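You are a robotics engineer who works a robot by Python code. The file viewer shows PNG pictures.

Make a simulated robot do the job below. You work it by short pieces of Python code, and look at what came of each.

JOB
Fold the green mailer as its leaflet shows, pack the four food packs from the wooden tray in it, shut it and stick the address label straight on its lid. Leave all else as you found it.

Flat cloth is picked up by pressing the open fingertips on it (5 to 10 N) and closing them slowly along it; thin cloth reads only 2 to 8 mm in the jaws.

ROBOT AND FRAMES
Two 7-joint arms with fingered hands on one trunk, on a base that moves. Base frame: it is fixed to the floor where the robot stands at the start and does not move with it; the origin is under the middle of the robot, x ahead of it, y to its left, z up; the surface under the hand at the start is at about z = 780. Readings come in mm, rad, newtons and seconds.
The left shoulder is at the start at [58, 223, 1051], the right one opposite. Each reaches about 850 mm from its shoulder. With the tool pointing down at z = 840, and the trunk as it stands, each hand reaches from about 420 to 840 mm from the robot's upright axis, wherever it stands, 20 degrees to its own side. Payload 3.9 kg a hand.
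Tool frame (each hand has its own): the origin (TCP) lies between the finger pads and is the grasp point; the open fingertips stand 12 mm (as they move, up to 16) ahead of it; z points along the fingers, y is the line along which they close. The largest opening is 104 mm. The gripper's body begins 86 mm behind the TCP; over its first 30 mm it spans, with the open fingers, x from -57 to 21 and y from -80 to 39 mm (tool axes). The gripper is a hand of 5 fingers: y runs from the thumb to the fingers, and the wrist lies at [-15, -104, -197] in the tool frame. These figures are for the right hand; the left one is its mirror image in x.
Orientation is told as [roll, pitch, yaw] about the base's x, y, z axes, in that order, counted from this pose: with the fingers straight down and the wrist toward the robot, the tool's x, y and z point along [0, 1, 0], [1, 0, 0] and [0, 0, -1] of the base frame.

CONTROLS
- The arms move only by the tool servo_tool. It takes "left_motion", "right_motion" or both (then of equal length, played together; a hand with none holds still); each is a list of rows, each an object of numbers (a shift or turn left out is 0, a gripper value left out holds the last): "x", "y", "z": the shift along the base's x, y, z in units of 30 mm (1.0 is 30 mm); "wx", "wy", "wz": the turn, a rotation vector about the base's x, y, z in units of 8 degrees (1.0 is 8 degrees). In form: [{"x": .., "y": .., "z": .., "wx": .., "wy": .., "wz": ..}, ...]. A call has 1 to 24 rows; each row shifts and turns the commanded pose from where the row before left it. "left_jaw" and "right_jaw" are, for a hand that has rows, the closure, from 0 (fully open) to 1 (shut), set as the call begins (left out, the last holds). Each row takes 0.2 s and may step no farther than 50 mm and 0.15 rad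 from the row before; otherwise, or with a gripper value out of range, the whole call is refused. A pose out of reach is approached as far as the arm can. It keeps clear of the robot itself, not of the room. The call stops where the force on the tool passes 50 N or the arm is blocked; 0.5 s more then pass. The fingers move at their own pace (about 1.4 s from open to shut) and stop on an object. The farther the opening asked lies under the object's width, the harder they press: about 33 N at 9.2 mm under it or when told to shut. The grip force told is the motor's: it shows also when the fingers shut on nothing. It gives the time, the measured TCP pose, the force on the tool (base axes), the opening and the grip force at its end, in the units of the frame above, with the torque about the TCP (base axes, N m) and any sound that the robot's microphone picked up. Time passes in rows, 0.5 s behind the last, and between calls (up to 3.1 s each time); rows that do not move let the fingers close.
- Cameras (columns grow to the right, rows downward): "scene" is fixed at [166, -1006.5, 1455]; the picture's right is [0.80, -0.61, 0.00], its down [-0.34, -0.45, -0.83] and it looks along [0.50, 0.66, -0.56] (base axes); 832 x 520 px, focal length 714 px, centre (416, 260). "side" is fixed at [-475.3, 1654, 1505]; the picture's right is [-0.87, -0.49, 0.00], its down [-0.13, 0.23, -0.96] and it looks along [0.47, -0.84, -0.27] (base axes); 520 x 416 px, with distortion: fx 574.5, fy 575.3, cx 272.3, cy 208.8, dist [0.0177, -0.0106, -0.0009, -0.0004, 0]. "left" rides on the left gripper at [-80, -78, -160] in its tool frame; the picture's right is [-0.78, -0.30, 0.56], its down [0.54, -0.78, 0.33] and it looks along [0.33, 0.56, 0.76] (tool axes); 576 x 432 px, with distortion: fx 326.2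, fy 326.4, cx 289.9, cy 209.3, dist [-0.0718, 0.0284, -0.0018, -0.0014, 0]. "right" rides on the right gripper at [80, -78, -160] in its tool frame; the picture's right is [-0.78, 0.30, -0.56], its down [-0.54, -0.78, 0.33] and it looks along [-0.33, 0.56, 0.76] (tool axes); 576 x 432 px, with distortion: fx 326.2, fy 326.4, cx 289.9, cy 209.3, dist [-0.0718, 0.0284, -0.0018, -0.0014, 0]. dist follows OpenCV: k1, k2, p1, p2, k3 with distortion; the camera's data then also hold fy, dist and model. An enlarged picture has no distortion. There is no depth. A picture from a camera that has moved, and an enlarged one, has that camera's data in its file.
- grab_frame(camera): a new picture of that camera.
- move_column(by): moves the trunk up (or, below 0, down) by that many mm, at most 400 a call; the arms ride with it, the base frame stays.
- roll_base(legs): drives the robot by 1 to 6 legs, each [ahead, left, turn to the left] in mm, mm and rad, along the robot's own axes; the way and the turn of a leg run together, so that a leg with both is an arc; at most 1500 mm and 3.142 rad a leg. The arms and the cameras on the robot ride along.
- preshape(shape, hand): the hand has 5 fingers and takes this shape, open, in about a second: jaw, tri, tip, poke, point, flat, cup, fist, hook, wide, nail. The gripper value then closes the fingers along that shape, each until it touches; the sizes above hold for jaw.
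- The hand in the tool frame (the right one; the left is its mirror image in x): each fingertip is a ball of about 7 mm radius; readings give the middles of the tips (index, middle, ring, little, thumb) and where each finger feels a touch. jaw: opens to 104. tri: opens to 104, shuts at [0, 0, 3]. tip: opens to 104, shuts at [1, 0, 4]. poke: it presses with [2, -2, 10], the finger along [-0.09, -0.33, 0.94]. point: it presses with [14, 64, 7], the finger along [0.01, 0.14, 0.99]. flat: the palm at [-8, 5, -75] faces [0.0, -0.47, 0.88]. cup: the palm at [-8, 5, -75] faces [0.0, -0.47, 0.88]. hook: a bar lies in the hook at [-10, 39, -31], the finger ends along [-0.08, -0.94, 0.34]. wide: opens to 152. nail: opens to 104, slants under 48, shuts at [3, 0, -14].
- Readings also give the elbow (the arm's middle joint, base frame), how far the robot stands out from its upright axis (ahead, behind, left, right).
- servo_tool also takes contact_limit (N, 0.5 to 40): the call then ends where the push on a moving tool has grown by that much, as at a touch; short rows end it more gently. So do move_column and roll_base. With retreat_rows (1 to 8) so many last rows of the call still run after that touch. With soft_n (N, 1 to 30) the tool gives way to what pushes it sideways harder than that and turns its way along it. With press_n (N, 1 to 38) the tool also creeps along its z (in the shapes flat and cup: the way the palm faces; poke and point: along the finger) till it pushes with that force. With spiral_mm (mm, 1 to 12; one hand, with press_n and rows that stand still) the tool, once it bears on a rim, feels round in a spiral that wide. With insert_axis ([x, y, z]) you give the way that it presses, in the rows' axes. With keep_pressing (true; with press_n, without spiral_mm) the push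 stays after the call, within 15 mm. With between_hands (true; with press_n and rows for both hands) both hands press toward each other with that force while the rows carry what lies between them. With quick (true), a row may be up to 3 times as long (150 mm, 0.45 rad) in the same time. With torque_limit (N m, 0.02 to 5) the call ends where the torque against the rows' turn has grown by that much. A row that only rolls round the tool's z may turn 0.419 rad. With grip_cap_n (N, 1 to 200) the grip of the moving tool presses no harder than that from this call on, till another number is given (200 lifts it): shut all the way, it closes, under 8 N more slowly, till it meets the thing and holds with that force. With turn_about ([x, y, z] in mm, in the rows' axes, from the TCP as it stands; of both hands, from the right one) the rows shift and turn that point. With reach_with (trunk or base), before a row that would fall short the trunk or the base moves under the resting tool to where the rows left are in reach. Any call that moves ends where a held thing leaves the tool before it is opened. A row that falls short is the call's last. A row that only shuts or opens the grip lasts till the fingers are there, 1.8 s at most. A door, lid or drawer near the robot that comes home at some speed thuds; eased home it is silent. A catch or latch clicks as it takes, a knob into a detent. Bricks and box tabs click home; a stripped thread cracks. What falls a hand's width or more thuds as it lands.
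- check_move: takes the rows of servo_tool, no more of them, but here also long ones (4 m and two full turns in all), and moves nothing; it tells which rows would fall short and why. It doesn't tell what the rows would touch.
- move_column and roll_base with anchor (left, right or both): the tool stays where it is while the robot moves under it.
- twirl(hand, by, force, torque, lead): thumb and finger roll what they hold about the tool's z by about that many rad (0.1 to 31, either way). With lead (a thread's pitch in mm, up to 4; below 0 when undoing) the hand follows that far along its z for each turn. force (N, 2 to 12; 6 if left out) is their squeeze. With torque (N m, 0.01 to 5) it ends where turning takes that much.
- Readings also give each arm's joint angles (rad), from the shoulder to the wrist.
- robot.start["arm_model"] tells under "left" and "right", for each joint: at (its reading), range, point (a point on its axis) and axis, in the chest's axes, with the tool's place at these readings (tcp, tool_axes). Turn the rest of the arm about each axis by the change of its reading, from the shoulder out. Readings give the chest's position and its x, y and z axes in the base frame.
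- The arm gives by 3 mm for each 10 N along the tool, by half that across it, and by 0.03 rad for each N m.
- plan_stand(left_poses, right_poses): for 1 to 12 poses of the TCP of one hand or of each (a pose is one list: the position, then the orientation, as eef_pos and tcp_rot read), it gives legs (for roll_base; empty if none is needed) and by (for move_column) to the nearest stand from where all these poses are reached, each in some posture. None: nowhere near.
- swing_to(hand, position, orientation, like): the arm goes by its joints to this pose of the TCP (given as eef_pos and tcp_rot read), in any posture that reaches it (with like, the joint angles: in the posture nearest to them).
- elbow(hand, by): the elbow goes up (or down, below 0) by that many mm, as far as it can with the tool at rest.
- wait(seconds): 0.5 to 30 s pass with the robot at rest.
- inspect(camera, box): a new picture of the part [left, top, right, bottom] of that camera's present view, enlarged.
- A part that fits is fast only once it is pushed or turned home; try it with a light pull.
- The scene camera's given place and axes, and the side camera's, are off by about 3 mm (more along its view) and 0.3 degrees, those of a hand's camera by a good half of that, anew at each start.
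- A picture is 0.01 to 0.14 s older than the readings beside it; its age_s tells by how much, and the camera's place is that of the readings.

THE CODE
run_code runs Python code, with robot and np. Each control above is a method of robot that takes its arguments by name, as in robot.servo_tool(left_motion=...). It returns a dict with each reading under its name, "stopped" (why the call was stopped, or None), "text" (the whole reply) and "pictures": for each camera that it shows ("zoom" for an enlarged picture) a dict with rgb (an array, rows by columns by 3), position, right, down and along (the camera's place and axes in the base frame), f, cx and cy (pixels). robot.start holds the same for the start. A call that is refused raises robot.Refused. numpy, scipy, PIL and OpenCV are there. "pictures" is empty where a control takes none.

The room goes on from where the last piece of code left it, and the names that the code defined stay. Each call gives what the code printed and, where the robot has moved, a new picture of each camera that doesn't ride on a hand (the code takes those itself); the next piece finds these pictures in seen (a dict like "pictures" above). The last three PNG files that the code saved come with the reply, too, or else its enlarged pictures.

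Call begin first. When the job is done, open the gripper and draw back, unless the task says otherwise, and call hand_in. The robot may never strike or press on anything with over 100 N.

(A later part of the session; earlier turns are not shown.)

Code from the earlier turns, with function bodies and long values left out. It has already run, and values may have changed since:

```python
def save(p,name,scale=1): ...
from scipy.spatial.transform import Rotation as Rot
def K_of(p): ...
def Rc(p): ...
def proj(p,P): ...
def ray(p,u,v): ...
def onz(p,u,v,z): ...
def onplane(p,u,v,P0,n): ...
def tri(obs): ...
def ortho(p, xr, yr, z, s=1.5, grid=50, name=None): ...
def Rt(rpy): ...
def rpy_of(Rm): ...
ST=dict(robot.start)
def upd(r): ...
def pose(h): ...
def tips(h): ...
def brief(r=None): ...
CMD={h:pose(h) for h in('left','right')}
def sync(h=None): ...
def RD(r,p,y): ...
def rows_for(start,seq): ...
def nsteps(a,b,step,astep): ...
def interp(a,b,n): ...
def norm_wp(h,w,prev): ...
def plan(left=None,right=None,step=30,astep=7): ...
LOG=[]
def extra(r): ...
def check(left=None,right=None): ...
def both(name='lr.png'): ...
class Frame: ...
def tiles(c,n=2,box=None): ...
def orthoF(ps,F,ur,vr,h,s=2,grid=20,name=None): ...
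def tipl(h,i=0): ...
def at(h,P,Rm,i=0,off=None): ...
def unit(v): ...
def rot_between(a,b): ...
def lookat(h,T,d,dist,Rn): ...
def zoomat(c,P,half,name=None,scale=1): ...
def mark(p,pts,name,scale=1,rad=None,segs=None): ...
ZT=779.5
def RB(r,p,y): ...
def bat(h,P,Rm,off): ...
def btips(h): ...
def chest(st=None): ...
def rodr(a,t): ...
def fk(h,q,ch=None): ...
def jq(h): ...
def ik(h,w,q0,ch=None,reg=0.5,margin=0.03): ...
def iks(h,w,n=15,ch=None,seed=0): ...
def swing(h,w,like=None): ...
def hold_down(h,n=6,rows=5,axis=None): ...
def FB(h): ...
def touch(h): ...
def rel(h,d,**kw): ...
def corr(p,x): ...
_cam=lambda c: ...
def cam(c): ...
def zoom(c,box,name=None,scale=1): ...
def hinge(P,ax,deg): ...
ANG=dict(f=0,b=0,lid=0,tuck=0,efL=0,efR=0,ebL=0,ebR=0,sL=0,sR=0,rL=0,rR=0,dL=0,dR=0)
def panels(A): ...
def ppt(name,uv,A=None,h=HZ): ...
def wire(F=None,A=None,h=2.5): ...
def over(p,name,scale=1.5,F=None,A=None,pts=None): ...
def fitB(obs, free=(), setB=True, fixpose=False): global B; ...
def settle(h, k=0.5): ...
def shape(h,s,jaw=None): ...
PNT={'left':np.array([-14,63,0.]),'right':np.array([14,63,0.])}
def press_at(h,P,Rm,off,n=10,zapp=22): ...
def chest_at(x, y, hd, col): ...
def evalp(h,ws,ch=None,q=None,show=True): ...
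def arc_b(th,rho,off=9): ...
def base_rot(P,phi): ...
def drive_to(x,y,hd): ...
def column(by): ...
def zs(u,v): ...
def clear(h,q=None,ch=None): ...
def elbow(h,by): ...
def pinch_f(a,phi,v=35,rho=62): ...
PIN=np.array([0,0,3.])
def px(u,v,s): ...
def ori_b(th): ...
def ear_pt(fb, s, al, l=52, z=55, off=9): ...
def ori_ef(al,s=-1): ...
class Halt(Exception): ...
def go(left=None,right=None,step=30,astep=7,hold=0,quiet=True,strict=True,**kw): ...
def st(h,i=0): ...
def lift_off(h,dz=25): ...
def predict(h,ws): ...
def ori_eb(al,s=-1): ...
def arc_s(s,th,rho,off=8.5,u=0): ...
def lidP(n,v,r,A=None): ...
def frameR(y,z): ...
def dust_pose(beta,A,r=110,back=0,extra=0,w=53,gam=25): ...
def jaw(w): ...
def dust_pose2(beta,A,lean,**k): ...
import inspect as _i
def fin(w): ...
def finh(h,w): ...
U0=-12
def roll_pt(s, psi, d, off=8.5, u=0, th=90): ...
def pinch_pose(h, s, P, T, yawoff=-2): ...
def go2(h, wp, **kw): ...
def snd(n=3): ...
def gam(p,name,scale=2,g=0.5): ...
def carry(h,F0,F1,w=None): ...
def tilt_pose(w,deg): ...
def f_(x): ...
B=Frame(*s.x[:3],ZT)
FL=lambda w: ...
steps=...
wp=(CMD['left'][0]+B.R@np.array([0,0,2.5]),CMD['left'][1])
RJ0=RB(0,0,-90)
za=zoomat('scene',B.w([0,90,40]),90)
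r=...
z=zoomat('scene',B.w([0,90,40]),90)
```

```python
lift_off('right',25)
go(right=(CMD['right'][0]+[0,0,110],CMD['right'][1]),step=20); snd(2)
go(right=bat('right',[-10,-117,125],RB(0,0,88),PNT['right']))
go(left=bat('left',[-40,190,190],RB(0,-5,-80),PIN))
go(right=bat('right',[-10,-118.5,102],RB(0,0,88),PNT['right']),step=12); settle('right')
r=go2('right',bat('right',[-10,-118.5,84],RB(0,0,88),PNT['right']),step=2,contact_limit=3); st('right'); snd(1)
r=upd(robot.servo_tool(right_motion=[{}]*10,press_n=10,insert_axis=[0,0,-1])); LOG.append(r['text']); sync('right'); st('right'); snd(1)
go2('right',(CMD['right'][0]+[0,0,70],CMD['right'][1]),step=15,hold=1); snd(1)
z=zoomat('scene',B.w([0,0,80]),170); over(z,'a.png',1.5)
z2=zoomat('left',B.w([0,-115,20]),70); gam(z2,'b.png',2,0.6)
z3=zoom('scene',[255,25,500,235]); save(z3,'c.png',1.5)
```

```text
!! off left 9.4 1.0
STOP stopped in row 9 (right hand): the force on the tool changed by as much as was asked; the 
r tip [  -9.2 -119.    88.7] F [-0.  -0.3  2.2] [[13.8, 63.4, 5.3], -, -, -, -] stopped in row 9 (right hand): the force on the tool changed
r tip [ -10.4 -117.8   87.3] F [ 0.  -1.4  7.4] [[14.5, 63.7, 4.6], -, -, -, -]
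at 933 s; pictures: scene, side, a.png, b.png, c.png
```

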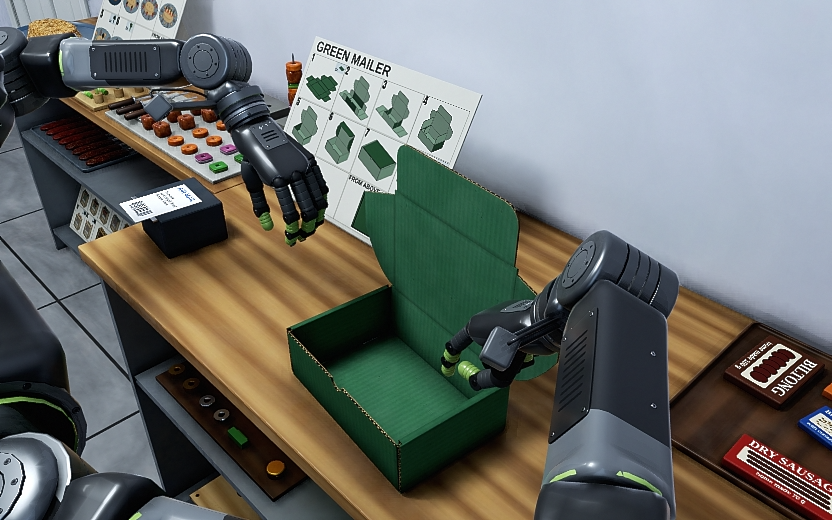

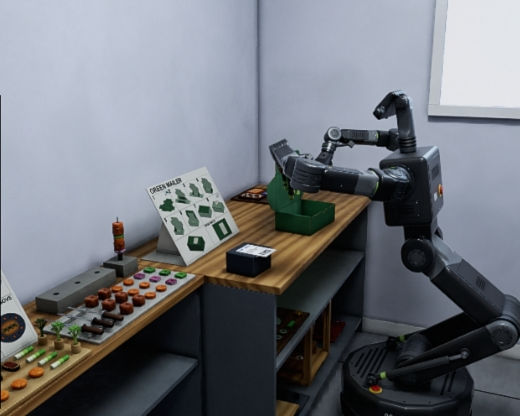

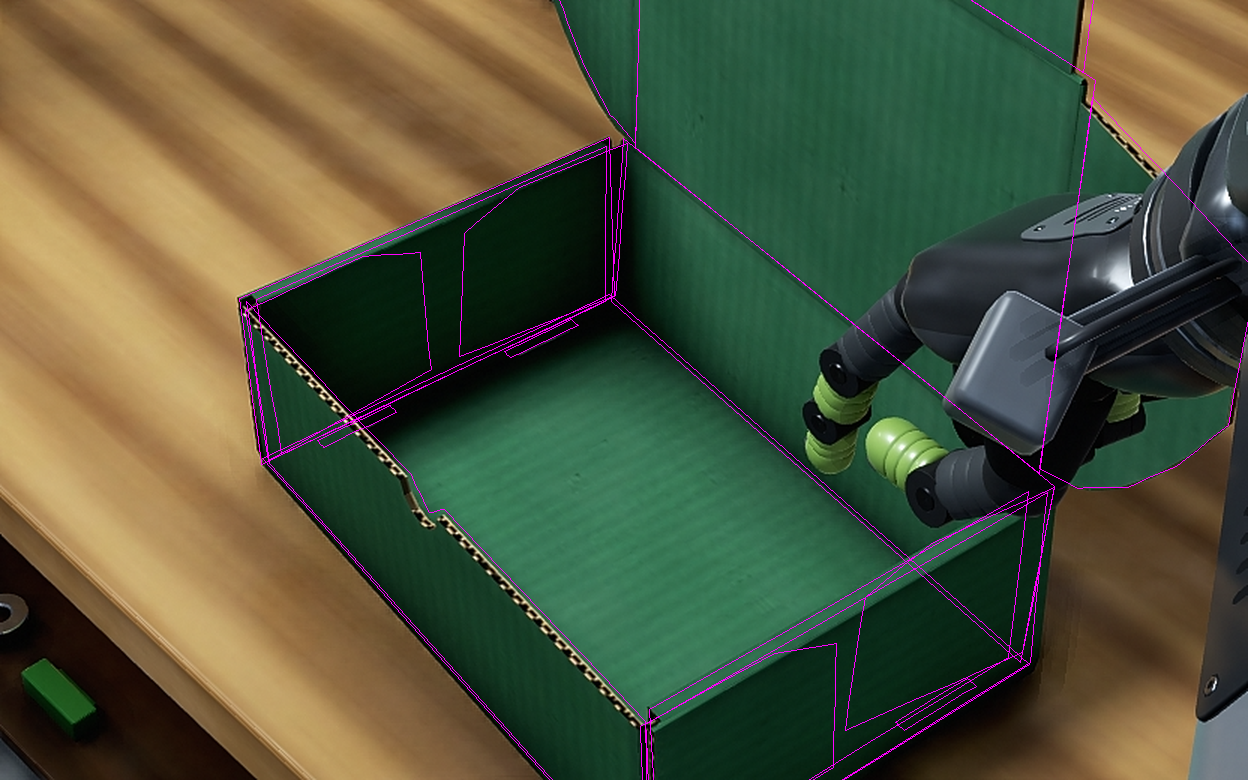

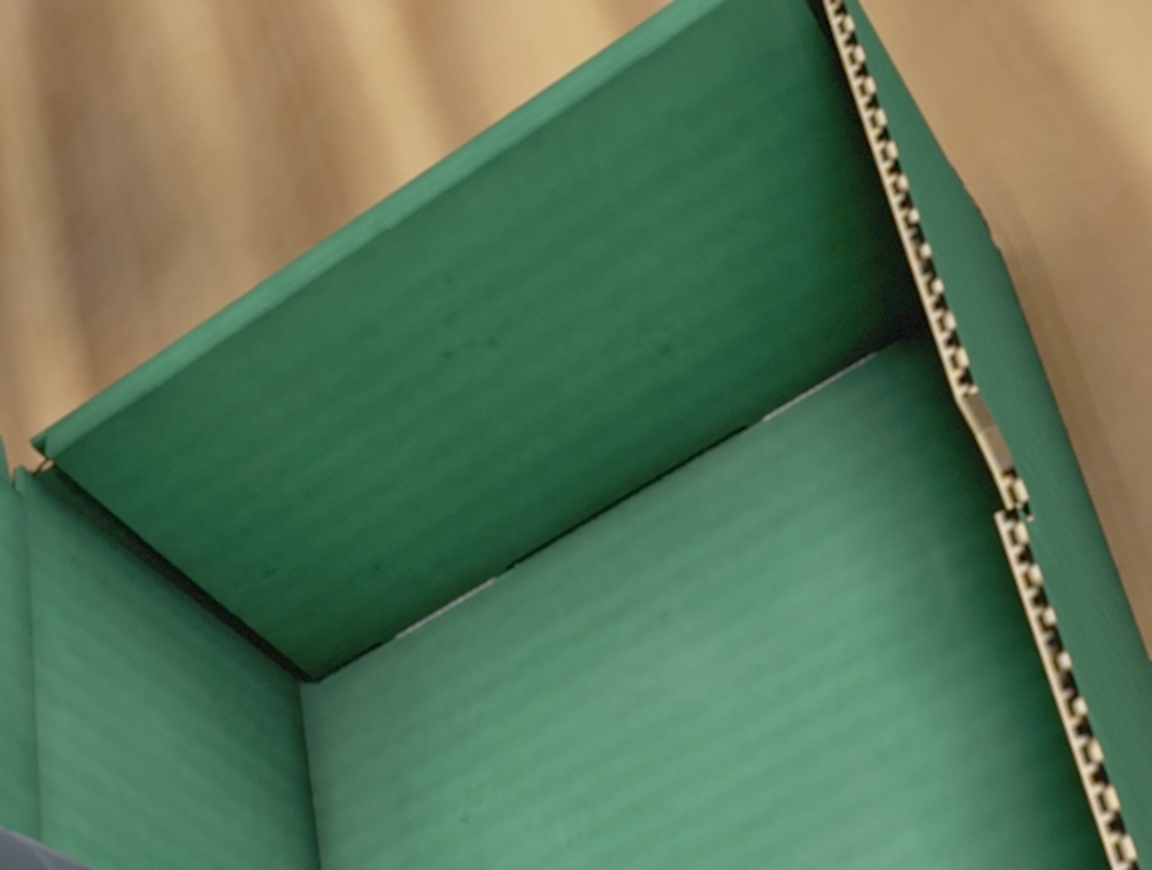

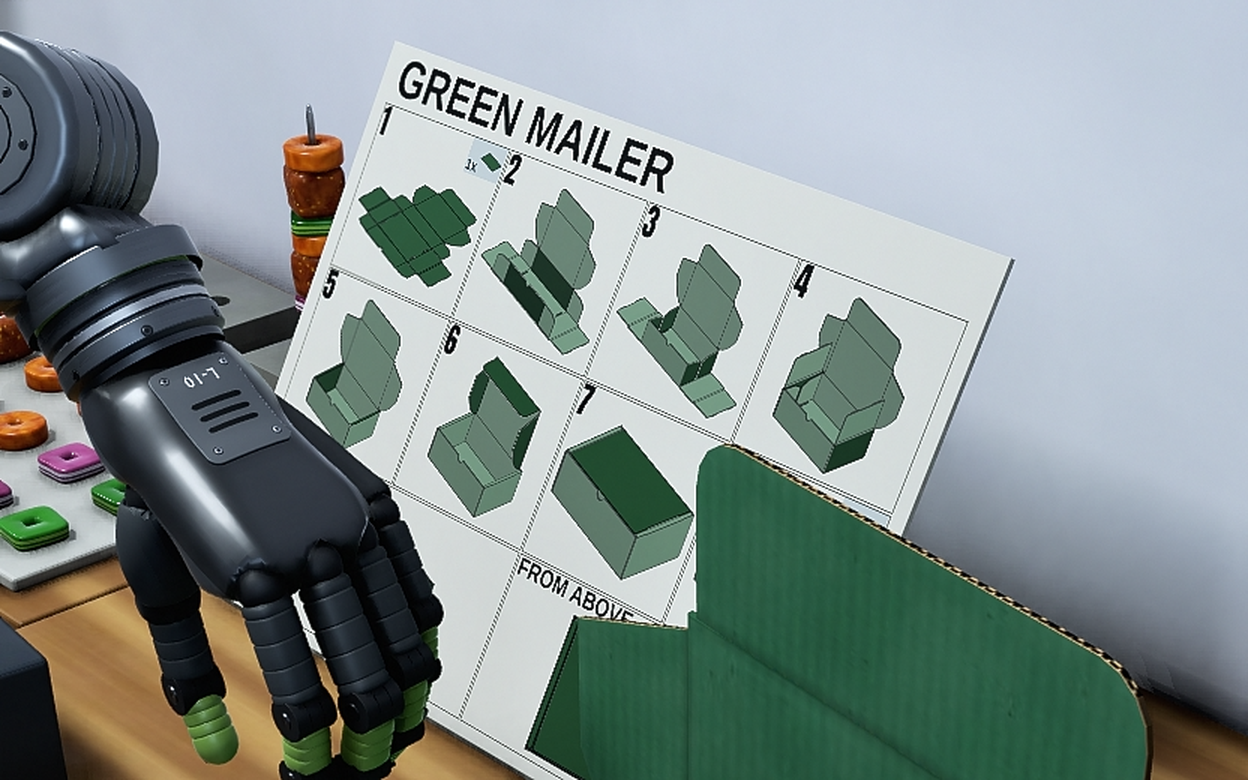

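```python
ANG.update(sL=90,rL=180,sR=90,rR=180,b=85,f=88,lid=4)
go(right=(CMD['right'][0]+[-20,-70,60],CMD['right'][1]))
shape('right','jaw',0.0)
ws=[(np.array([560,-730,1000.]),RD(0,0,45)),(np.array([660,-770,1010.]),RD(0,-5,0))]
predict('right',ws); print(check(right=ws))
go(right=ws); print(clear('right'))
pr=cam('right'); save(pr,'a.png',2)
z=zoom('scene',[620,300,832,520]); save(z,'b.png',1.5)
```

```text
!! off right 6.6 1.3
!! off right 6.7 1.3
right jaw 96.7 [[6.7, 59.3, 2.5], [-11.5, 59.4, 4.1], [-26.9, 60.4, -0.1], [-42.6, 57.2, -19.6], [-0.2, -58.7, 2.5]]
   r err 0.0 marg 0.7 elb [ 242. -950. 1104.] wr [ 497. -815. 1197.] {'label': 690, 'table': 329, 'leaflet': 661, 'wall': 123}
   r err 0.0 marg 0.79 elb [ 283. -929. 1123.] wr [ 539. -785. 1197.] {'label': 690, 'table': 324, 'leaflet': 618, 'wall': 139}
every row is in reach
right fingertips at the last pose, as now bent (base frame): [[720.0, -764.0, 1006.0], [720.0, -782.0, 1004.0], [720.0, -798.0, 1009.0], [716.0, -814.0, 1027.0], [602.0, -771.0, 999.0]]
{'label': 688, 'table': 322, 'leaflet': 615, 'wall': 140}
at 944 s; pictures: scene, side, a.png, b.png
```

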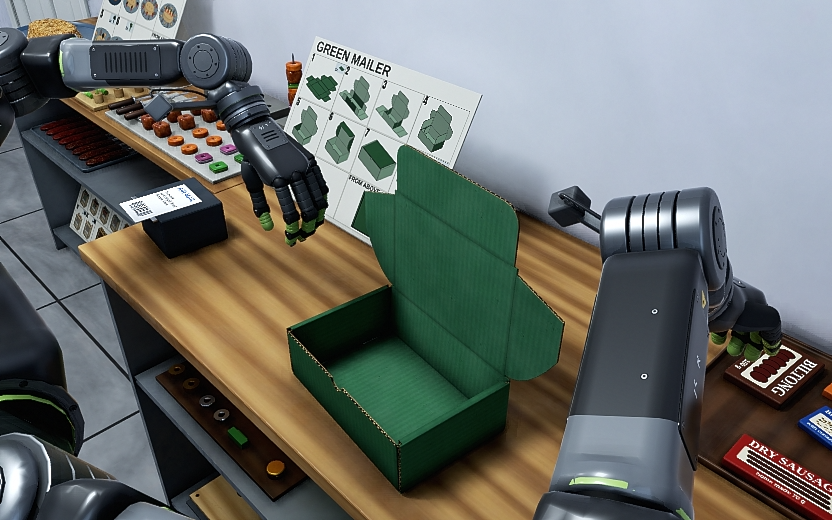

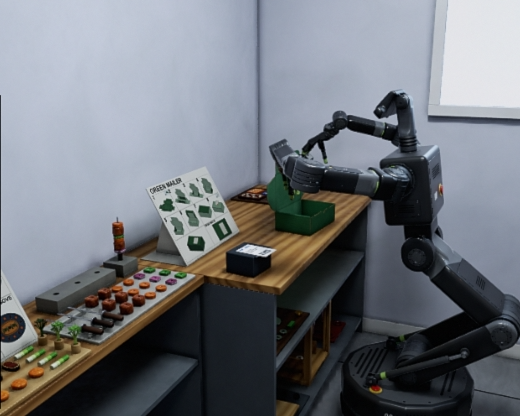

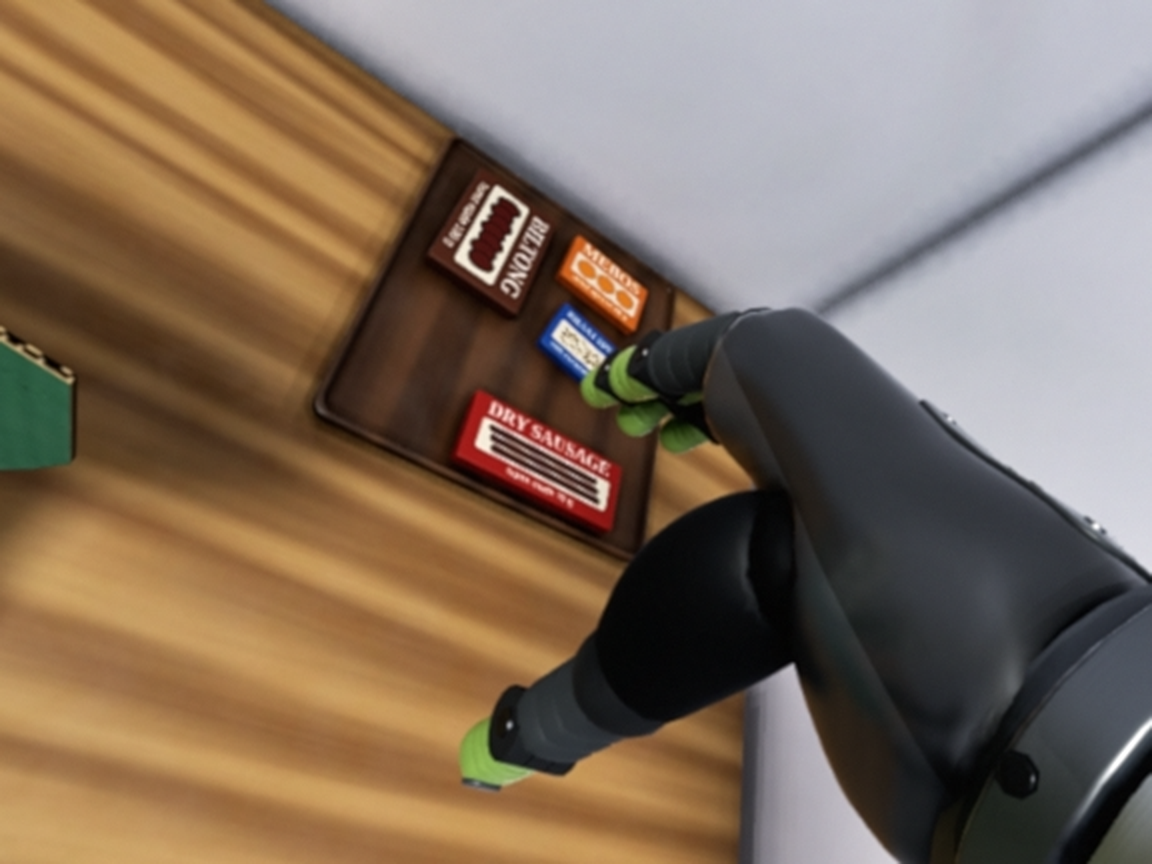

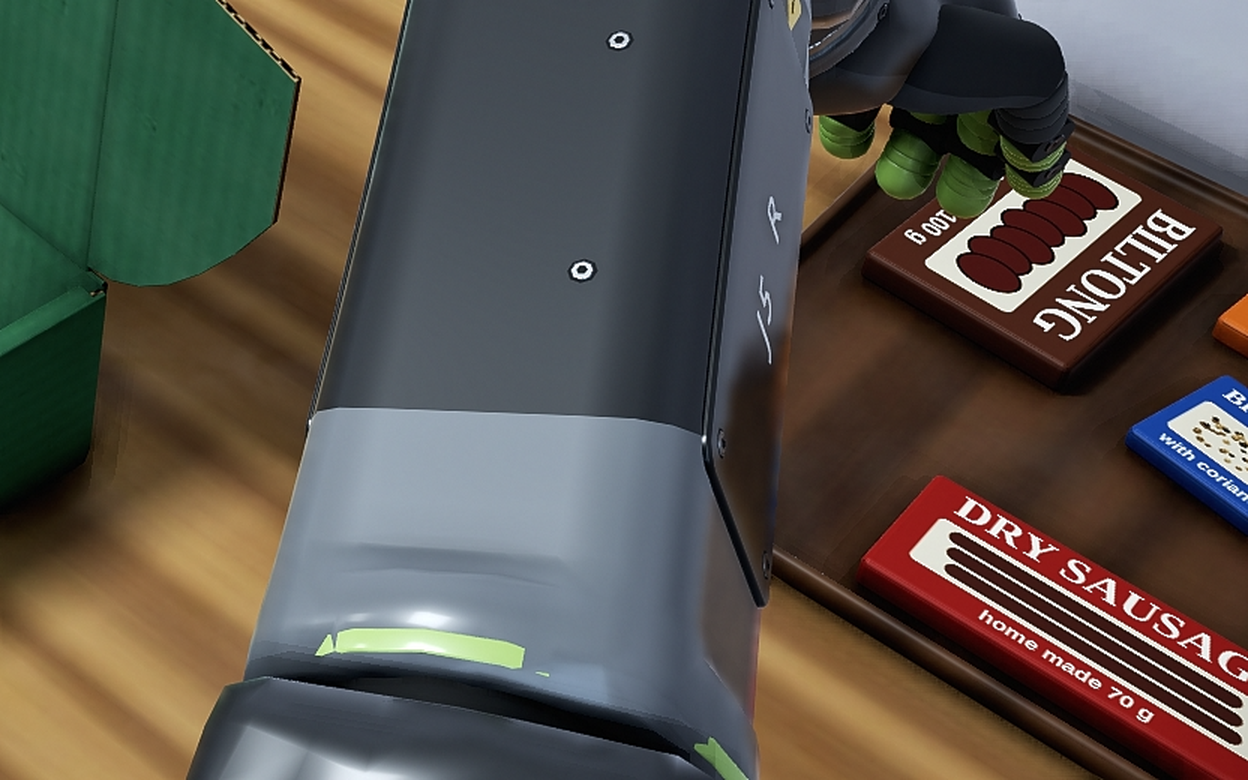

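```python
zs=z
t1=zoom('right',[140,50,380,290]); save(t1,'a.png',2); print(t1['rgb'].shape)
w=(np.array([740,-880,1010.]),RD(0,-5,0)); predict('right',[w]); print(check(right=w))
go(right=w,right_jaw=0.6,hold=2)
t2=zoomat('right',np.array([930,-830,795.]),160); save(t2,'b.png',2)
```

```text
(435, 576, 3)
   r err 0.0 marg 0.86 elb [ 325. -903. 1122.] wr [ 619. -895. 1197.] {'label': 688, 'table': 302, 'leaflet': 681, 'wall': 132}
every row is in reach
right fingertips at the last pose, as now bent (base frame): [[800.0, -873.0, 1006.0], [800.0, -891.0, 1005.0], [800.0, -907.0, 1009.0], [796.0, -923.0, 1028.0], [682.0, -880.0, 1000.0]]
at 950 s; pictures: scene, side, a.png, b.png
```

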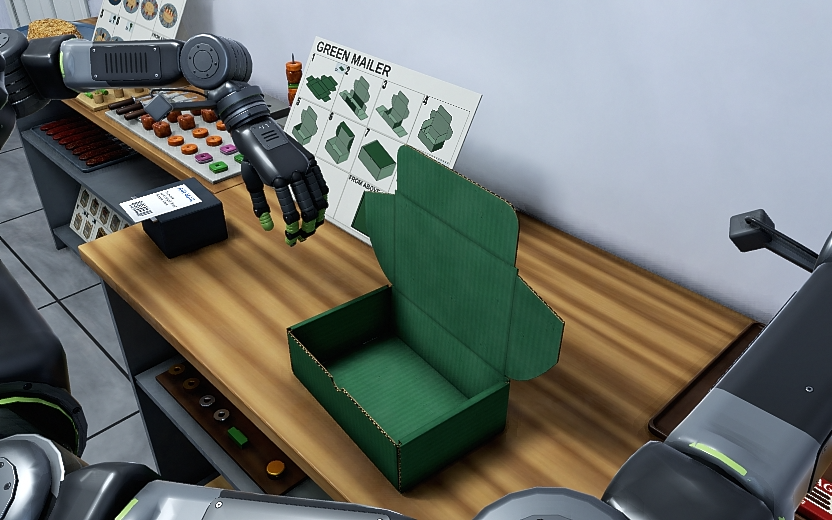

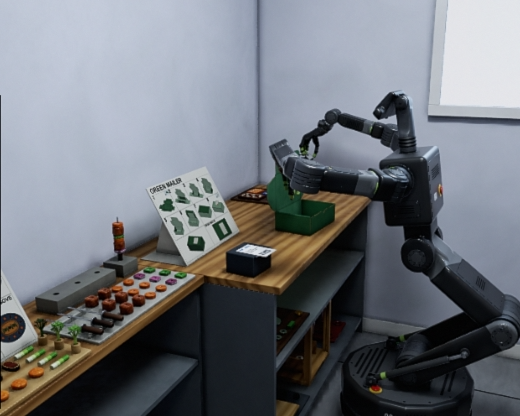

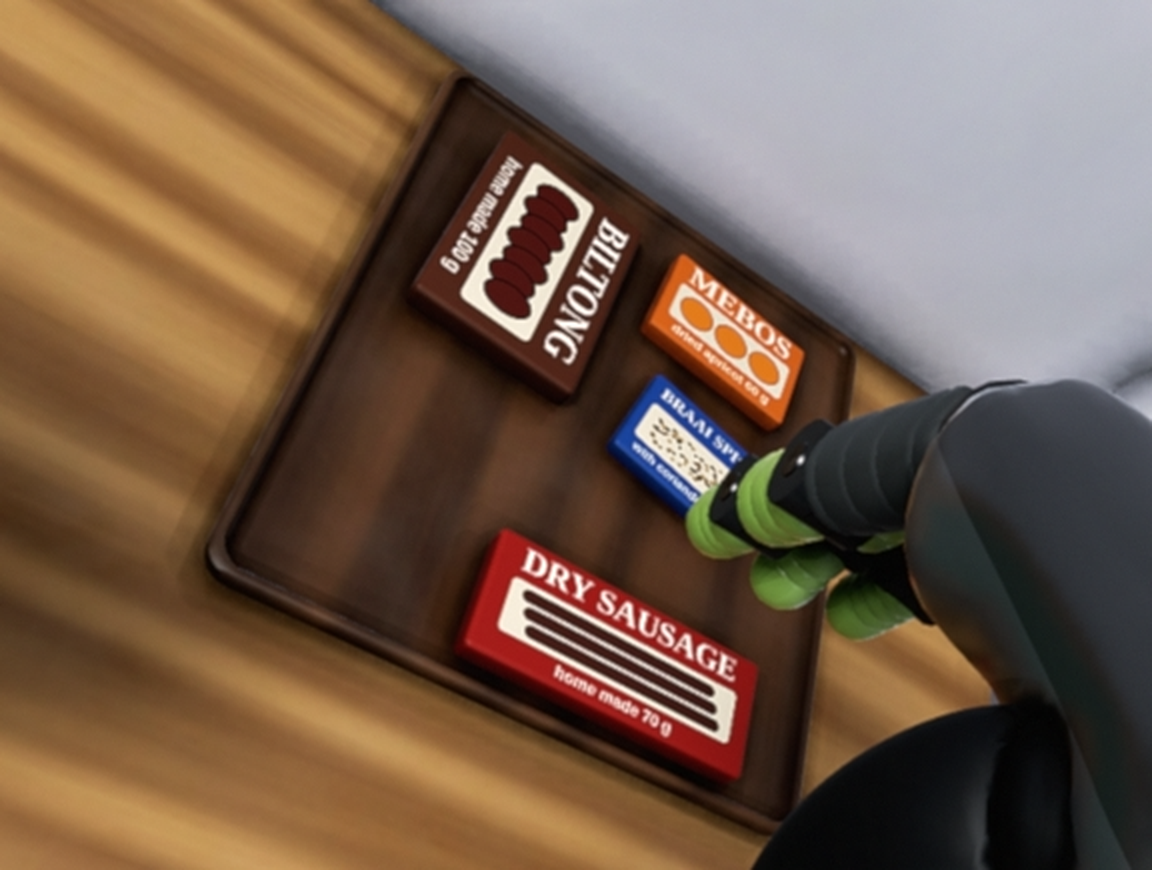

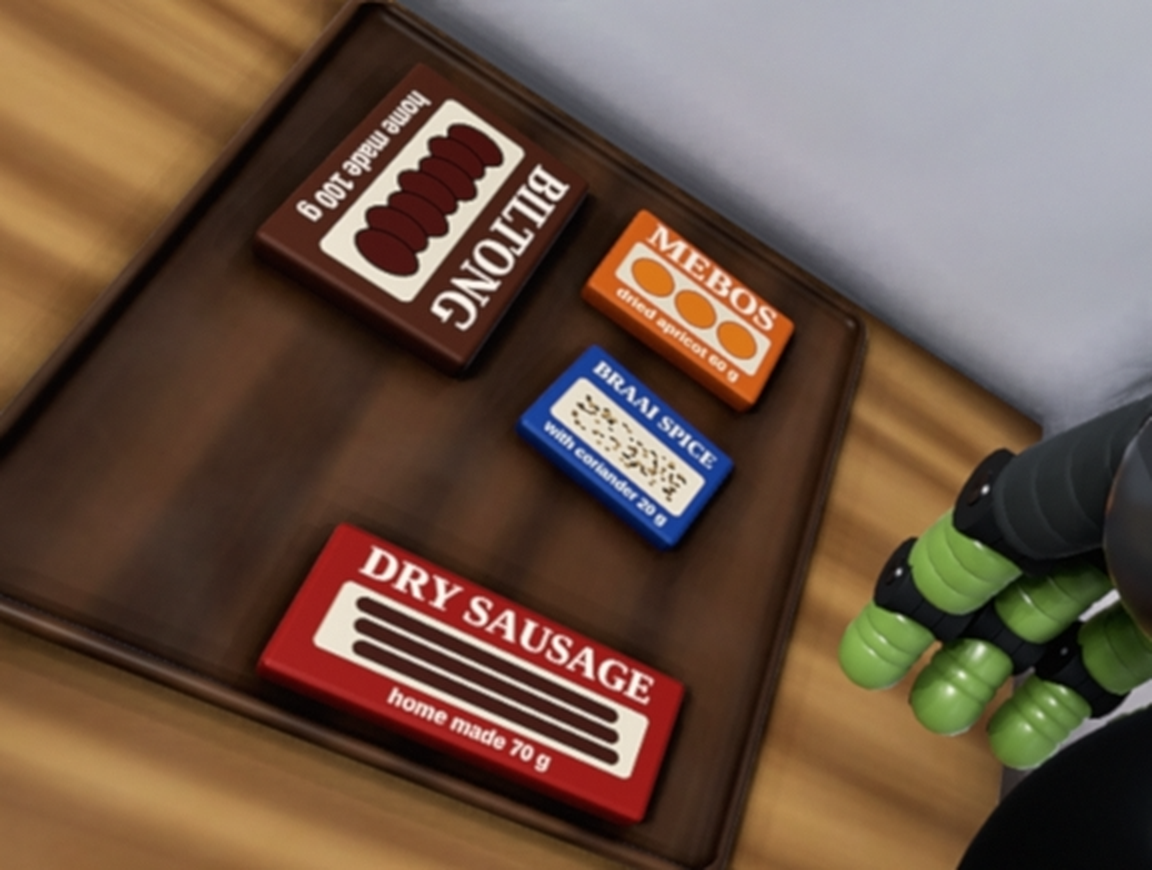

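```python
def T3(a=None,b=None,c=None):
    o=[]
    if a: o.append((t1,*px(*a,2)))
    if b: o.append((t2,*px(*b,2)))
    if c: o.append((zs,*px(*c,1.5)))
    X,e=tri(o); print(X.round(1),np.round(e,1)); return X
print('bilt'); T3((460,291),(318,247),(924,262)); T3((529,342),(408,303),(1010,312)); T3((594,208),(526,150),(1143,194)); T3((540,163),(452,99))
print('saus'); T3((515,576),(346,580),(942,517)); T3((497,626),(312,643),(909,555)); T3((729,745),(631,780)); T3((737,693),(648,714))
print('mebos'); T3((695,313),(653,276)); T3((765,368),(737,341)); T3((642,326),(584,290),(1215,322))
print('braai'); T3((655,402),(579,376),(1201,399)); T3((633,433),(550,412),(1165,423))
print('bottoms: biltong front-right'); T3((563,403),(458,376),(1064,390)); T3((410,302),(258,253),(864,275))
print('tray corners'); T3((462,76),(380,5)); T3((851,349),(860,320))
```

```text
bilt
[ 932.3 -715.   798.4] [0.6 1.4 1. ]
[ 931.4 -749.6  800.2] [0.5 1.1 0.9]
[1029.9 -746.2  801.6] [1.4 2.  1.2]
[1032.2 -714.1  799.2] [0.3 0.3]
saus
[ 826.9 -788.   797.6] [0.2 0.8 0.7]
[ 803.7 -790.3  797. ] [0.5 1.  0.6]
[ 817.9 -902.8  791.7] [0. 0.]
[ 841.5 -897.9  794.1] [0.6 0.6]
mebos
[1029.9 -817.2  788.1] [0.4 0.4]
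[1025.  -862.3  791.8] [0. 0.]
[ 995.  -795.2  791.9] [1.7 1.9 1.3]
braai
[ 950.3 -812.9  797.3] [0.2 1.4 1.6]
[ 929.9 -810.7  794.8] [1.  1.7 1. ]
bottoms: biltong front-right
[ 926.5 -777.4  786.6] [0.1 0.7 0.7]
[ 922.8 -700.3  786.3] [0.5 1.7 1.8]
tray corners
[1079.8 -662.3  773.5] [0.1 0.1]
[1096.9 -913.3  783.5] [0.7 0.7]
at 950 s; pictures: none, as the robot has not moved
```

```python
PK={}
def rect(name,pts,zt,p=t2):
    P=np.array([onz(p,*px(*q,2),zt) for q in pts]); c=P.mean(0)
    a=(P[1]-P[0]+P[2]-P[3])/2; b=(P[3]-P[0]+P[2]-P[1])/2
    print(name,c.round(1),'a',np.linalg.norm(a).round(1),np.degrees(np.arctan2(a[1],a[0])).round(1),'b',np.linalg.norm(b).round(1),np.degrees(np.arctan2(b[1],b[0])).round(1)); print(P[:,:2].round())
    PK[name]=dict(c=c,a=a,b=b)
rect('bilt',[(256,236),(419,63),(589,180),(463,365)],800)
rect('saus',[(259,661),(340,521),(686,684),(641,821)],797)
rect('mebos',[(584,288),(643,209),(796,325),(753,403)],797)
rect('braai',[(519,422),(593,344),(735,463),(675,545)],795)
Fw=Frame(930,-800,0,ZT)
orthoF(t2,Fw,(-170,190),(-170,170),18,s=2.6,grid=20,name='a.png')
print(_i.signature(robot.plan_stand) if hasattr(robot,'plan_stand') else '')
def P6(p,r): return [float(x) for x in p]+[float(x) for x in np.radians(r)]
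for nm,ps in {'mebos':[P6([1022,-838,795],[0,0,-3])],'mebos15':[P6([1022,-838,795],[0,-15,-3])],'bilt':[P6([980,-735,795],[0,0,90])],'bilt2':[P6([980,-735,795],[0,0,0])],'braai':[P6([935,-845,795],[0,0,-10])],'saus':[P6([822,-843,795],[0,0,5])]}.items():
    r=robot.plan_stand(right_poses=ps); print(nm,r['text'].replace('\n',' | '))
```

```text
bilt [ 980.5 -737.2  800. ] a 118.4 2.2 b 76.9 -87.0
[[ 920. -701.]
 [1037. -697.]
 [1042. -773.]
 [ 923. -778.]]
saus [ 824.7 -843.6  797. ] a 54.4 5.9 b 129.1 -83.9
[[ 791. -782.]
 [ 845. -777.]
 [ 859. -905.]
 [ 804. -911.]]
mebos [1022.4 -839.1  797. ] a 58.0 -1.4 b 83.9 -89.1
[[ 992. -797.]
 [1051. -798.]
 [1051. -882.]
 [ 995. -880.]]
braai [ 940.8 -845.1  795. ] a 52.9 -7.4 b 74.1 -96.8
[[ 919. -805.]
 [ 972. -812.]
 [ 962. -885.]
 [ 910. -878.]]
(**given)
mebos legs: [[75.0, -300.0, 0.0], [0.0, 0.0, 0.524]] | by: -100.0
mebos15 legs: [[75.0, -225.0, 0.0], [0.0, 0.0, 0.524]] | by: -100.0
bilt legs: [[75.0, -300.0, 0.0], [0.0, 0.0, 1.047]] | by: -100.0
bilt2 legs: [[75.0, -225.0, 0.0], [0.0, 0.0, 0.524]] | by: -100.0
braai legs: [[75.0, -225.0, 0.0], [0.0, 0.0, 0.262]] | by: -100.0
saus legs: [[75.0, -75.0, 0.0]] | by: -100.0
at 950 s; pictures: scene, side, a.png
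```

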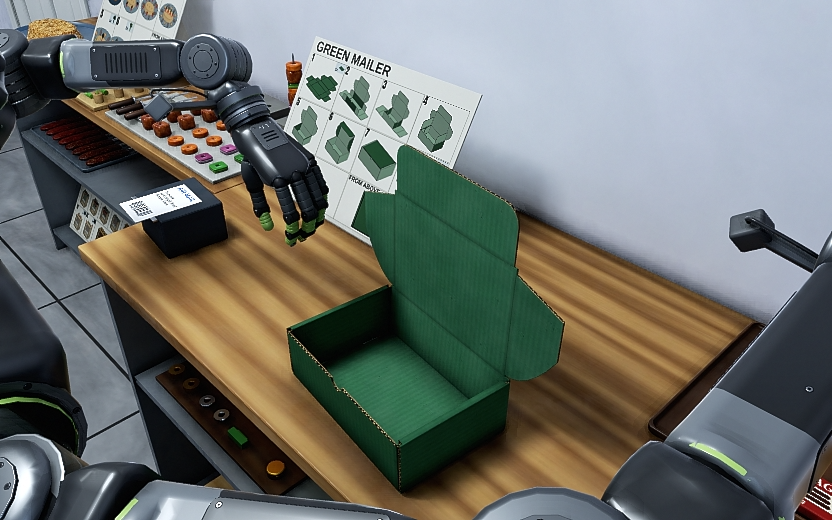

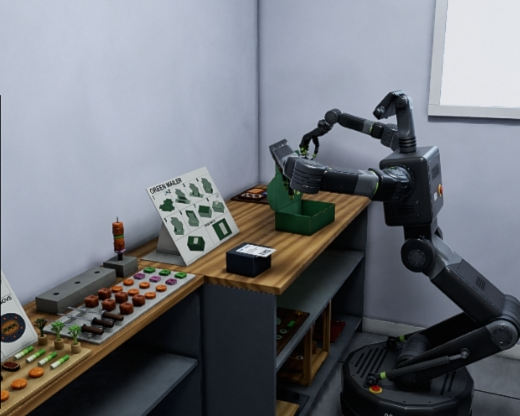

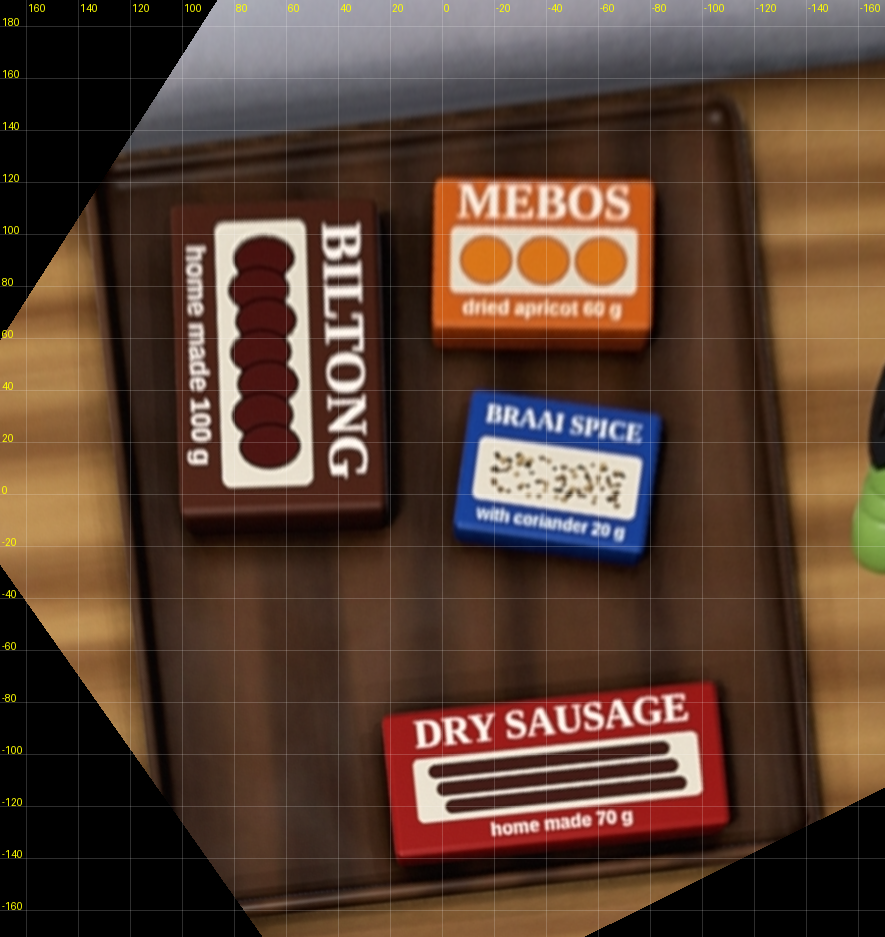

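```python
print(ST['chest position'],ST['chest axes'],ST['stands out'])
ch=[]
for t in LOG:
    d={l.split(':')[0]:l.split(':',1)[1] for l in t.split('\n') if ':' in l}
    if 'chest position' in d:
        c=np.array(eval(d['chest position'])); b=np.array(eval(d['robot x, y, heading'])); ax=np.array(eval(d['chest axes']))
        ch.append((round(c[2]/10)*10,round((c[0]-b[0])*np.cos(b[2])+(c[1]-b[1])*np.sin(b[2])),round(np.degrees(np.arcsin(-ax[0][2]))),d['stands out']))
print(sorted({c[0]:c for c in ch}.values()))
```

```text
[82.8, -422.8, 1064.3] [[0.9841, 0.0806, -0.158], [-0.0815, 0.9967, 0.0009], [0.1575, 0.012, 0.9874]] [697.0, 421.0, 538.0, 575.0]
[(1050, 22, 10, ' [667.0, 424.0, 442.0, 517.0]'), (1060, 20, 9, ' [697.0, 421.0, 538.0, 575.0]'), (1070, 18, 9, ' [638.0, 420.0, 538.0, 589.0]'), (1150, -9, 3, ' [578.0, 386.0, 449.0, 572.0]')]
at 950 s; pictures: none, as the robot has not moved
```

```python
G={'saus':(np.array([824.7,-843.6,797.]),RD(0,0,6)),'braai':(np.array([941,-845,797.]),RD(0,0,-7)),'mebos':(np.array([1022,-839,797.]),RD(0,0,0)),'bilt':(np.array([975,-737,797.]),RD(0,0,92.5))}
print(RD(15,0,90)@np.array([-15,-104,-197]),RD(-15,0,90)@np.array([-15,-104,-197]))
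for stand in [(160,-690,0.35,-120),(160,-690,0.6,-120),(165,-720,0.7,-150),(165,-720,0.9,-150)]:
    c=chest_at(*stand); print(stand,'shoulder',fk('right',jq('right'),c)[2][1].round(),'left sh',fk('left',jq('left'),c)[2][1].round())
    for k,w in G.items():
        print(k,end=''); evalp('right',[w],c)
    print('box',end=''); evalp('right',[bat('right',[-10,0,15],RB(0,0,90),PIN)],c)
    print('box0',end=''); evalp('right',[bat('right',[0,0,15],RB(0,0,0),PIN)],c)
```

```text
[  65.5 -104.   186.4] [ -36.5 -104.   194.2]
(160, -690, 0.35, -120) shoulder [ 326. -865.  925.] left sh [ 173. -446.  925.]
saus   r err 0.0 marg 0.63 [1.84, 1.24, -1.31, 1.89, 1.13, -1.38, 0.89] elb [  547. -1107.   927.] wr [ 722. -869.  994.]
braai   r err 0.0 marg 0.63 [1.85, 0.95, -1.32, 1.36, 1.02, -1.38, 0.87] elb [  607. -1034.   927.] wr [ 835. -847.  994.]
mebos   r err 0.0 marg 0.77 [1.86, 0.7, -1.22, 0.8, 1.06, -1.21, 0.44] elb [ 641. -958.  929.] wr [ 918. -854.  994.]
bilt   r err 33.3 marg 0.09 [1.94, 0.36, -0.81, 0.13, 1.44, -1.6, -1.46] elb [ 652. -854.  960.] wr [ 953. -843.  992.]
box   r err 0.0 marg 0.54 [1.8, 0.32, -1.27, 1.97, 1.36, -1.26, 0.43] elb [ 653. -837.  909.] wr [ 552. -564.  995.]
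box0   r err 0.0 marg 0.03 [2.05, -0.04, -1.49, 1.84, 1.22, -1.98, 2.13] elb [ 616. -723.  984.] wr [ 443. -475.  995.]
(160, -690, 0.6, -120) shoulder [ 364. -818.  925.] left sh [ 112. -450.  925.]
saus   r err 0.0 marg 0.49 [1.81, 1.69, -1.28, 2.02, 1.2, -1.33, 0.86] elb [  534. -1099.   933.] wr [ 722. -869.  994.]
braai   r err 0.0 marg 0.63 [1.82, 1.39, -1.3, 1.56, 1.06, -1.38, 0.88] elb [  609. -1037.   927.] wr [ 835. -847.  994.]
mebos   r err 0.0 marg 0.76 [1.83, 1.17, -1.25, 1.09, 1.11, -1.24, 0.52] elb [ 650. -979.  925.] wr [ 918. -854.  994.]
bilt   r err 2.8 marg 0.09 [1.95, 0.67, -0.75, 0.13, 1.36, -1.71, -1.5] elb [ 690. -830.  961.] wr [ 991. -841.  994.]
box   r err 0.0 marg 0.32 [1.84, 0.67, -1.28, 2.19, 1.37, -1.25, 0.58] elb [ 692. -823.  923.] wr [ 552. -564.  995.]
box0   r err 0.0 marg 0.03 [2.14, 0.24, -1.57, 2.06, 1.37, -1.98, 2.33] elb [ 655. -691. 1009.] wr [ 443. -475.  995.]
(165, -720, 0.7, -150) shoulder [ 387. -822.  894.] left sh [ 100. -481.  893.]
saus   r err 0.0 marg 0.43 [1.88, 1.8, -1.2, 2.08, 1.25, -1.45, 0.87] elb [  554. -1104.   903.] wr [ 722. -869.  994.]
braai   r err 0.0 marg 0.52 [1.88, 1.51, -1.23, 1.64, 1.08, -1.49, 0.89] elb [  627. -1046.   900.] wr [ 835. -847.  994.]
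mebos   r err 0.0 marg 0.66 [1.9, 1.31, -1.22, 1.21, 1.1, -1.34, 0.56] elb [ 666. -995.  901.] wr [ 918. -854.  994.]
bilt   r err 0.0 marg 0.24 [1.86, 0.93, -0.77, 0.57, 1.53, -1.77, -1.23] elb [ 710. -882.  899.] wr [ 995. -841.  994.]
box   r err 0.0 marg 0.31 [1.92, 0.7, -1.21, 2.2, 1.41, -1.34, 0.65] elb [ 715. -803.  904.] wr [ 552. -564.  995.]
box0   r err 0.0 marg 0.03 [2.28, 0.28, -1.58, 2.04, 1.5, -1.98, 2.36] elb [ 661. -684. 1011.] wr [ 443. -475.  995.]
(165, -720, 0.9, -150) shoulder [ 403. -776.  894.] left sh [  54. -499.  893.]
saus   r err 0.0 marg 0.41 [1.9, 2.15, -1.22, 2.11, 1.31, -1.39, 0.76] elb [  525. -1080.   903.] wr [ 722. -869.  994.]
braai   r err 0.0 marg 0.57 [1.86, 1.84, -1.22, 1.69, 1.14, -1.43, 0.83] elb [  611. -1030.   905.] wr [ 835. -847.  994.]
mebos   r err 0.0 marg 0.68 [1.89, 1.64, -1.22, 1.28, 1.16, -1.32, 0.52] elb [ 659. -982.  902.] wr [ 918. -854.  994.]
bilt   r err 0.0 marg 0.24 [1.76, 1.29, -0.79, 0.72, 1.69, -1.77, -1.21] elb [ 712. -885.  893.] wr [ 995. -841.  994.]
box   r err 0.0 marg 0.15 [1.93, 1.01, -1.18, 2.36, 1.46, -1.35, 0.72] elb [ 731. -793.  907.] wr [ 552. -564.  995.]
box0   r err 0.0 marg 0.03 [2.37, 0.52, -1.67, 2.21, 1.6, -1.98, 2.49] elb [ 681. -660. 1024.] wr [ 443. -475.  995.]
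at 950 s; pictures: none, as the robot has not moved
```

```python
wl=[(np.array([470,-230,1080.]),RD(0,-5,-60)),(np.array([420,-130,1120.]),RD(0,-10,-25))]
predict('left',wl); print(check(left=wl)[:200])
wr=[(np.array([560,-780,1010.]),RD(0,0,50))]
predict('right',wr); print(check(right=wr)[:200])
go(left=wl,right=[wr[0],wr[0]])
shape('right','tri',jaw(92))
column(-50); brief(); print(clear('right'),clear('left'))
S1=(135,-640,0.75); c=chest_at(*S1,-45)
GB=(np.array([972,-737,797.]),RD(-15,0,92.5))
evalp('right',[(GB[0]+[0,0,60],GB[1]),GB,G['mebos'],G['braai']],c,q=jq('right'))
```

```text
l err 0.0 marg 0.57 elb [ 229.   90. 1160.] wr [ 422. -118. 1267.] {'label': 277, 'table': 365, 'leaflet': 441, 'wall': 894}
   l err 0.0 marg 0.38 elb [ 136.  125. 1121.] wr [ 302.  -58. 1296.] {'label': 301, 'table': 937, 'leaflet': 552, 'wall': 894}
every row is in reach
left fingertips at the last pose, as now bent (base frame): [[442.0, -145.0, 1111.0], [450.0, -130.0, 1111.0], [457.0, -114.0, 1115.0], [462.0, -100.0, 1128.0], [395.0, -116.0, 1
   r err 0.0 marg 0.63 elb [ 236. -952. 1093.] wr [ 504. -870. 1207.] {'label': 687, 'table': 333, 'leaflet': 707, 'wall': 122}
every row is in reach
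right fingertips at the last pose, as now bent (base frame): [[574.0, -755.0, 1002.0], [587.0, -766.0, 1002.0], [599.0, -776.0, 1006.0], [613.0, -784.0, 1018.0], [542.0, -802.0, 
!! off left 7.2 0.9
right tri 92.2 [[8.9, 54.5, 4.1], [-8.6, 52.5, 3.5], [-24.8, -6.7, -56.4], [-37.0, -7.3, -62.5], [-0.7, -54.1, 3.5]]
[105.1, -420.0, 1010.0] [-131.0, 260.0] None
L p=[ 420.3 -127.  1061.5] rpy=[ -0.3  -8.8 -24.7] F=[ 0.4  0.  -0.2] w=41.3 g=0.0 elb=[ 195.  127. 1021.]
R p=[ 560.8 -780.1  956.9] rpy=[ 0.2  1.3 50.2] F=[ 0.1 -0.2 -0.1] w=92.2 g=0.1 elb=[ 269. -947.  988.]
t=958.4 stopped=None
{'label': 664, 'table': 269, 'leaflet': 678, 'wall': 123} {'label': 195, 'table': 937, 'leaflet': 489, 'wall': 894}
   r err 0.0 marg 0.49 [1.54, 1.16, -0.76, 0.66, 1.66, -1.51, -1.49] elb [ 646. -869.  983.] wr [ 940. -843. 1051.]
   r err 0.0 marg 0.61 [1.36, 1.17, -0.74, 0.69, 1.75, -1.4, -1.55] elb [ 641. -876.  959.] wr [ 940. -843.  991.]
   r err 0.0 marg 0.85 [1.24, 1.3, -0.76, 0.89, 1.11, -1.07, 0.3] elb [ 622. -914.  963.] wr [ 918. -854.  994.]
   r err 0.0 marg 0.94 [1.1, 1.63, -0.96, 1.42, 1.17, -1.02, 0.82] elb [ 568. -987. 1015.] wr [ 835. -847.  994.]
at 958 s; pictures: scene, side
```

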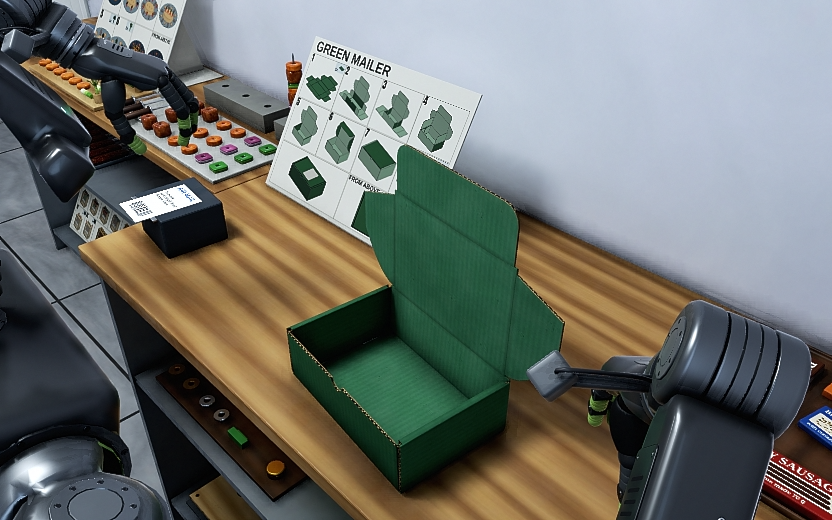

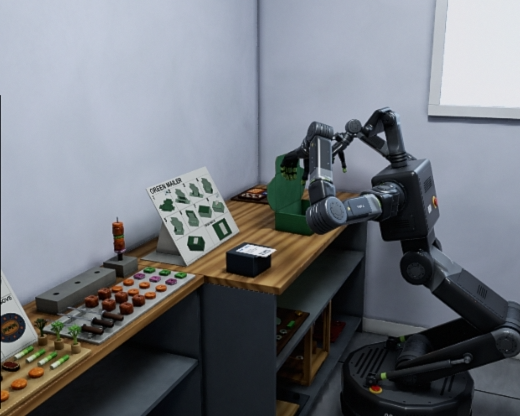

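```python
def drive_arc(x,y,hd,anchor=None):
    X,Y,H=ST['robot x, y, heading']; d=Rot.from_euler('z',-H).as_matrix()[:2,:2]@np.array([x-X,y-Y]); t=hd-H
    if abs(t)>1e-3:
        V=np.array([[np.sin(t),-(1-np.cos(t))],[1-np.cos(t),np.sin(t)]])/t; d=np.linalg.solve(V,d)
    kw={} if anchor is None else dict(anchor=anchor)
    keep=dict(CMD)
    r=upd(robot.roll_base(legs=[[float(d[0]),float(d[1]),float(t)]],**kw)); LOG.append(r['text']); print('base',r['robot x, y, heading'],r['stopped'],extra(r).replace('\n',' | '))
    s=r['stopped']
    r=upd(robot.wait(seconds=0.5)); sync(); print('   R',pose('right')[0].round(),'elb',ST['right_elbow'],clear('right'))
    if s: raise Halt('drive')
S0=(63,-423,0.087); SM=(88,-538,0.42)
w=(np.array([800,-840,930.]),RD(0,0,25)); predict('right',[w])
go(right=w); print(clear('right'))
drive_arc(*SM,anchor='right')
w=(np.array([900,-820,920.]),RD(0,0,40)); predict('right',[w]); go(right=w); print(clear('right'))
```

```text
r err 0.0 marg 0.43 elb [ 434. -815. 1037.] wr [ 712. -898. 1127.] {'label': 664, 'table': 191, 'leaflet': 632, 'wall': 118}
{'label': 663, 'table': 182, 'leaflet': 628, 'wall': 121}
base [85.9, -536.4, 0.413] None 
   R [ 799. -843.  929.] elb [448.4, -971.9, 991.5] {'label': 710, 'table': 148, 'leaflet': 644, 'wall': 77}
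   r err 0.0 marg 0.46 elb [ 546. -851. 1023.] wr [ 830. -899. 1117.] {'label': 710, 'table': 172, 'leaflet': 614, 'wall': 103}
{'label': 709, 'table': 168, 'leaflet': 613, 'wall': 106}
at 966 s; pictures: scene, side
```

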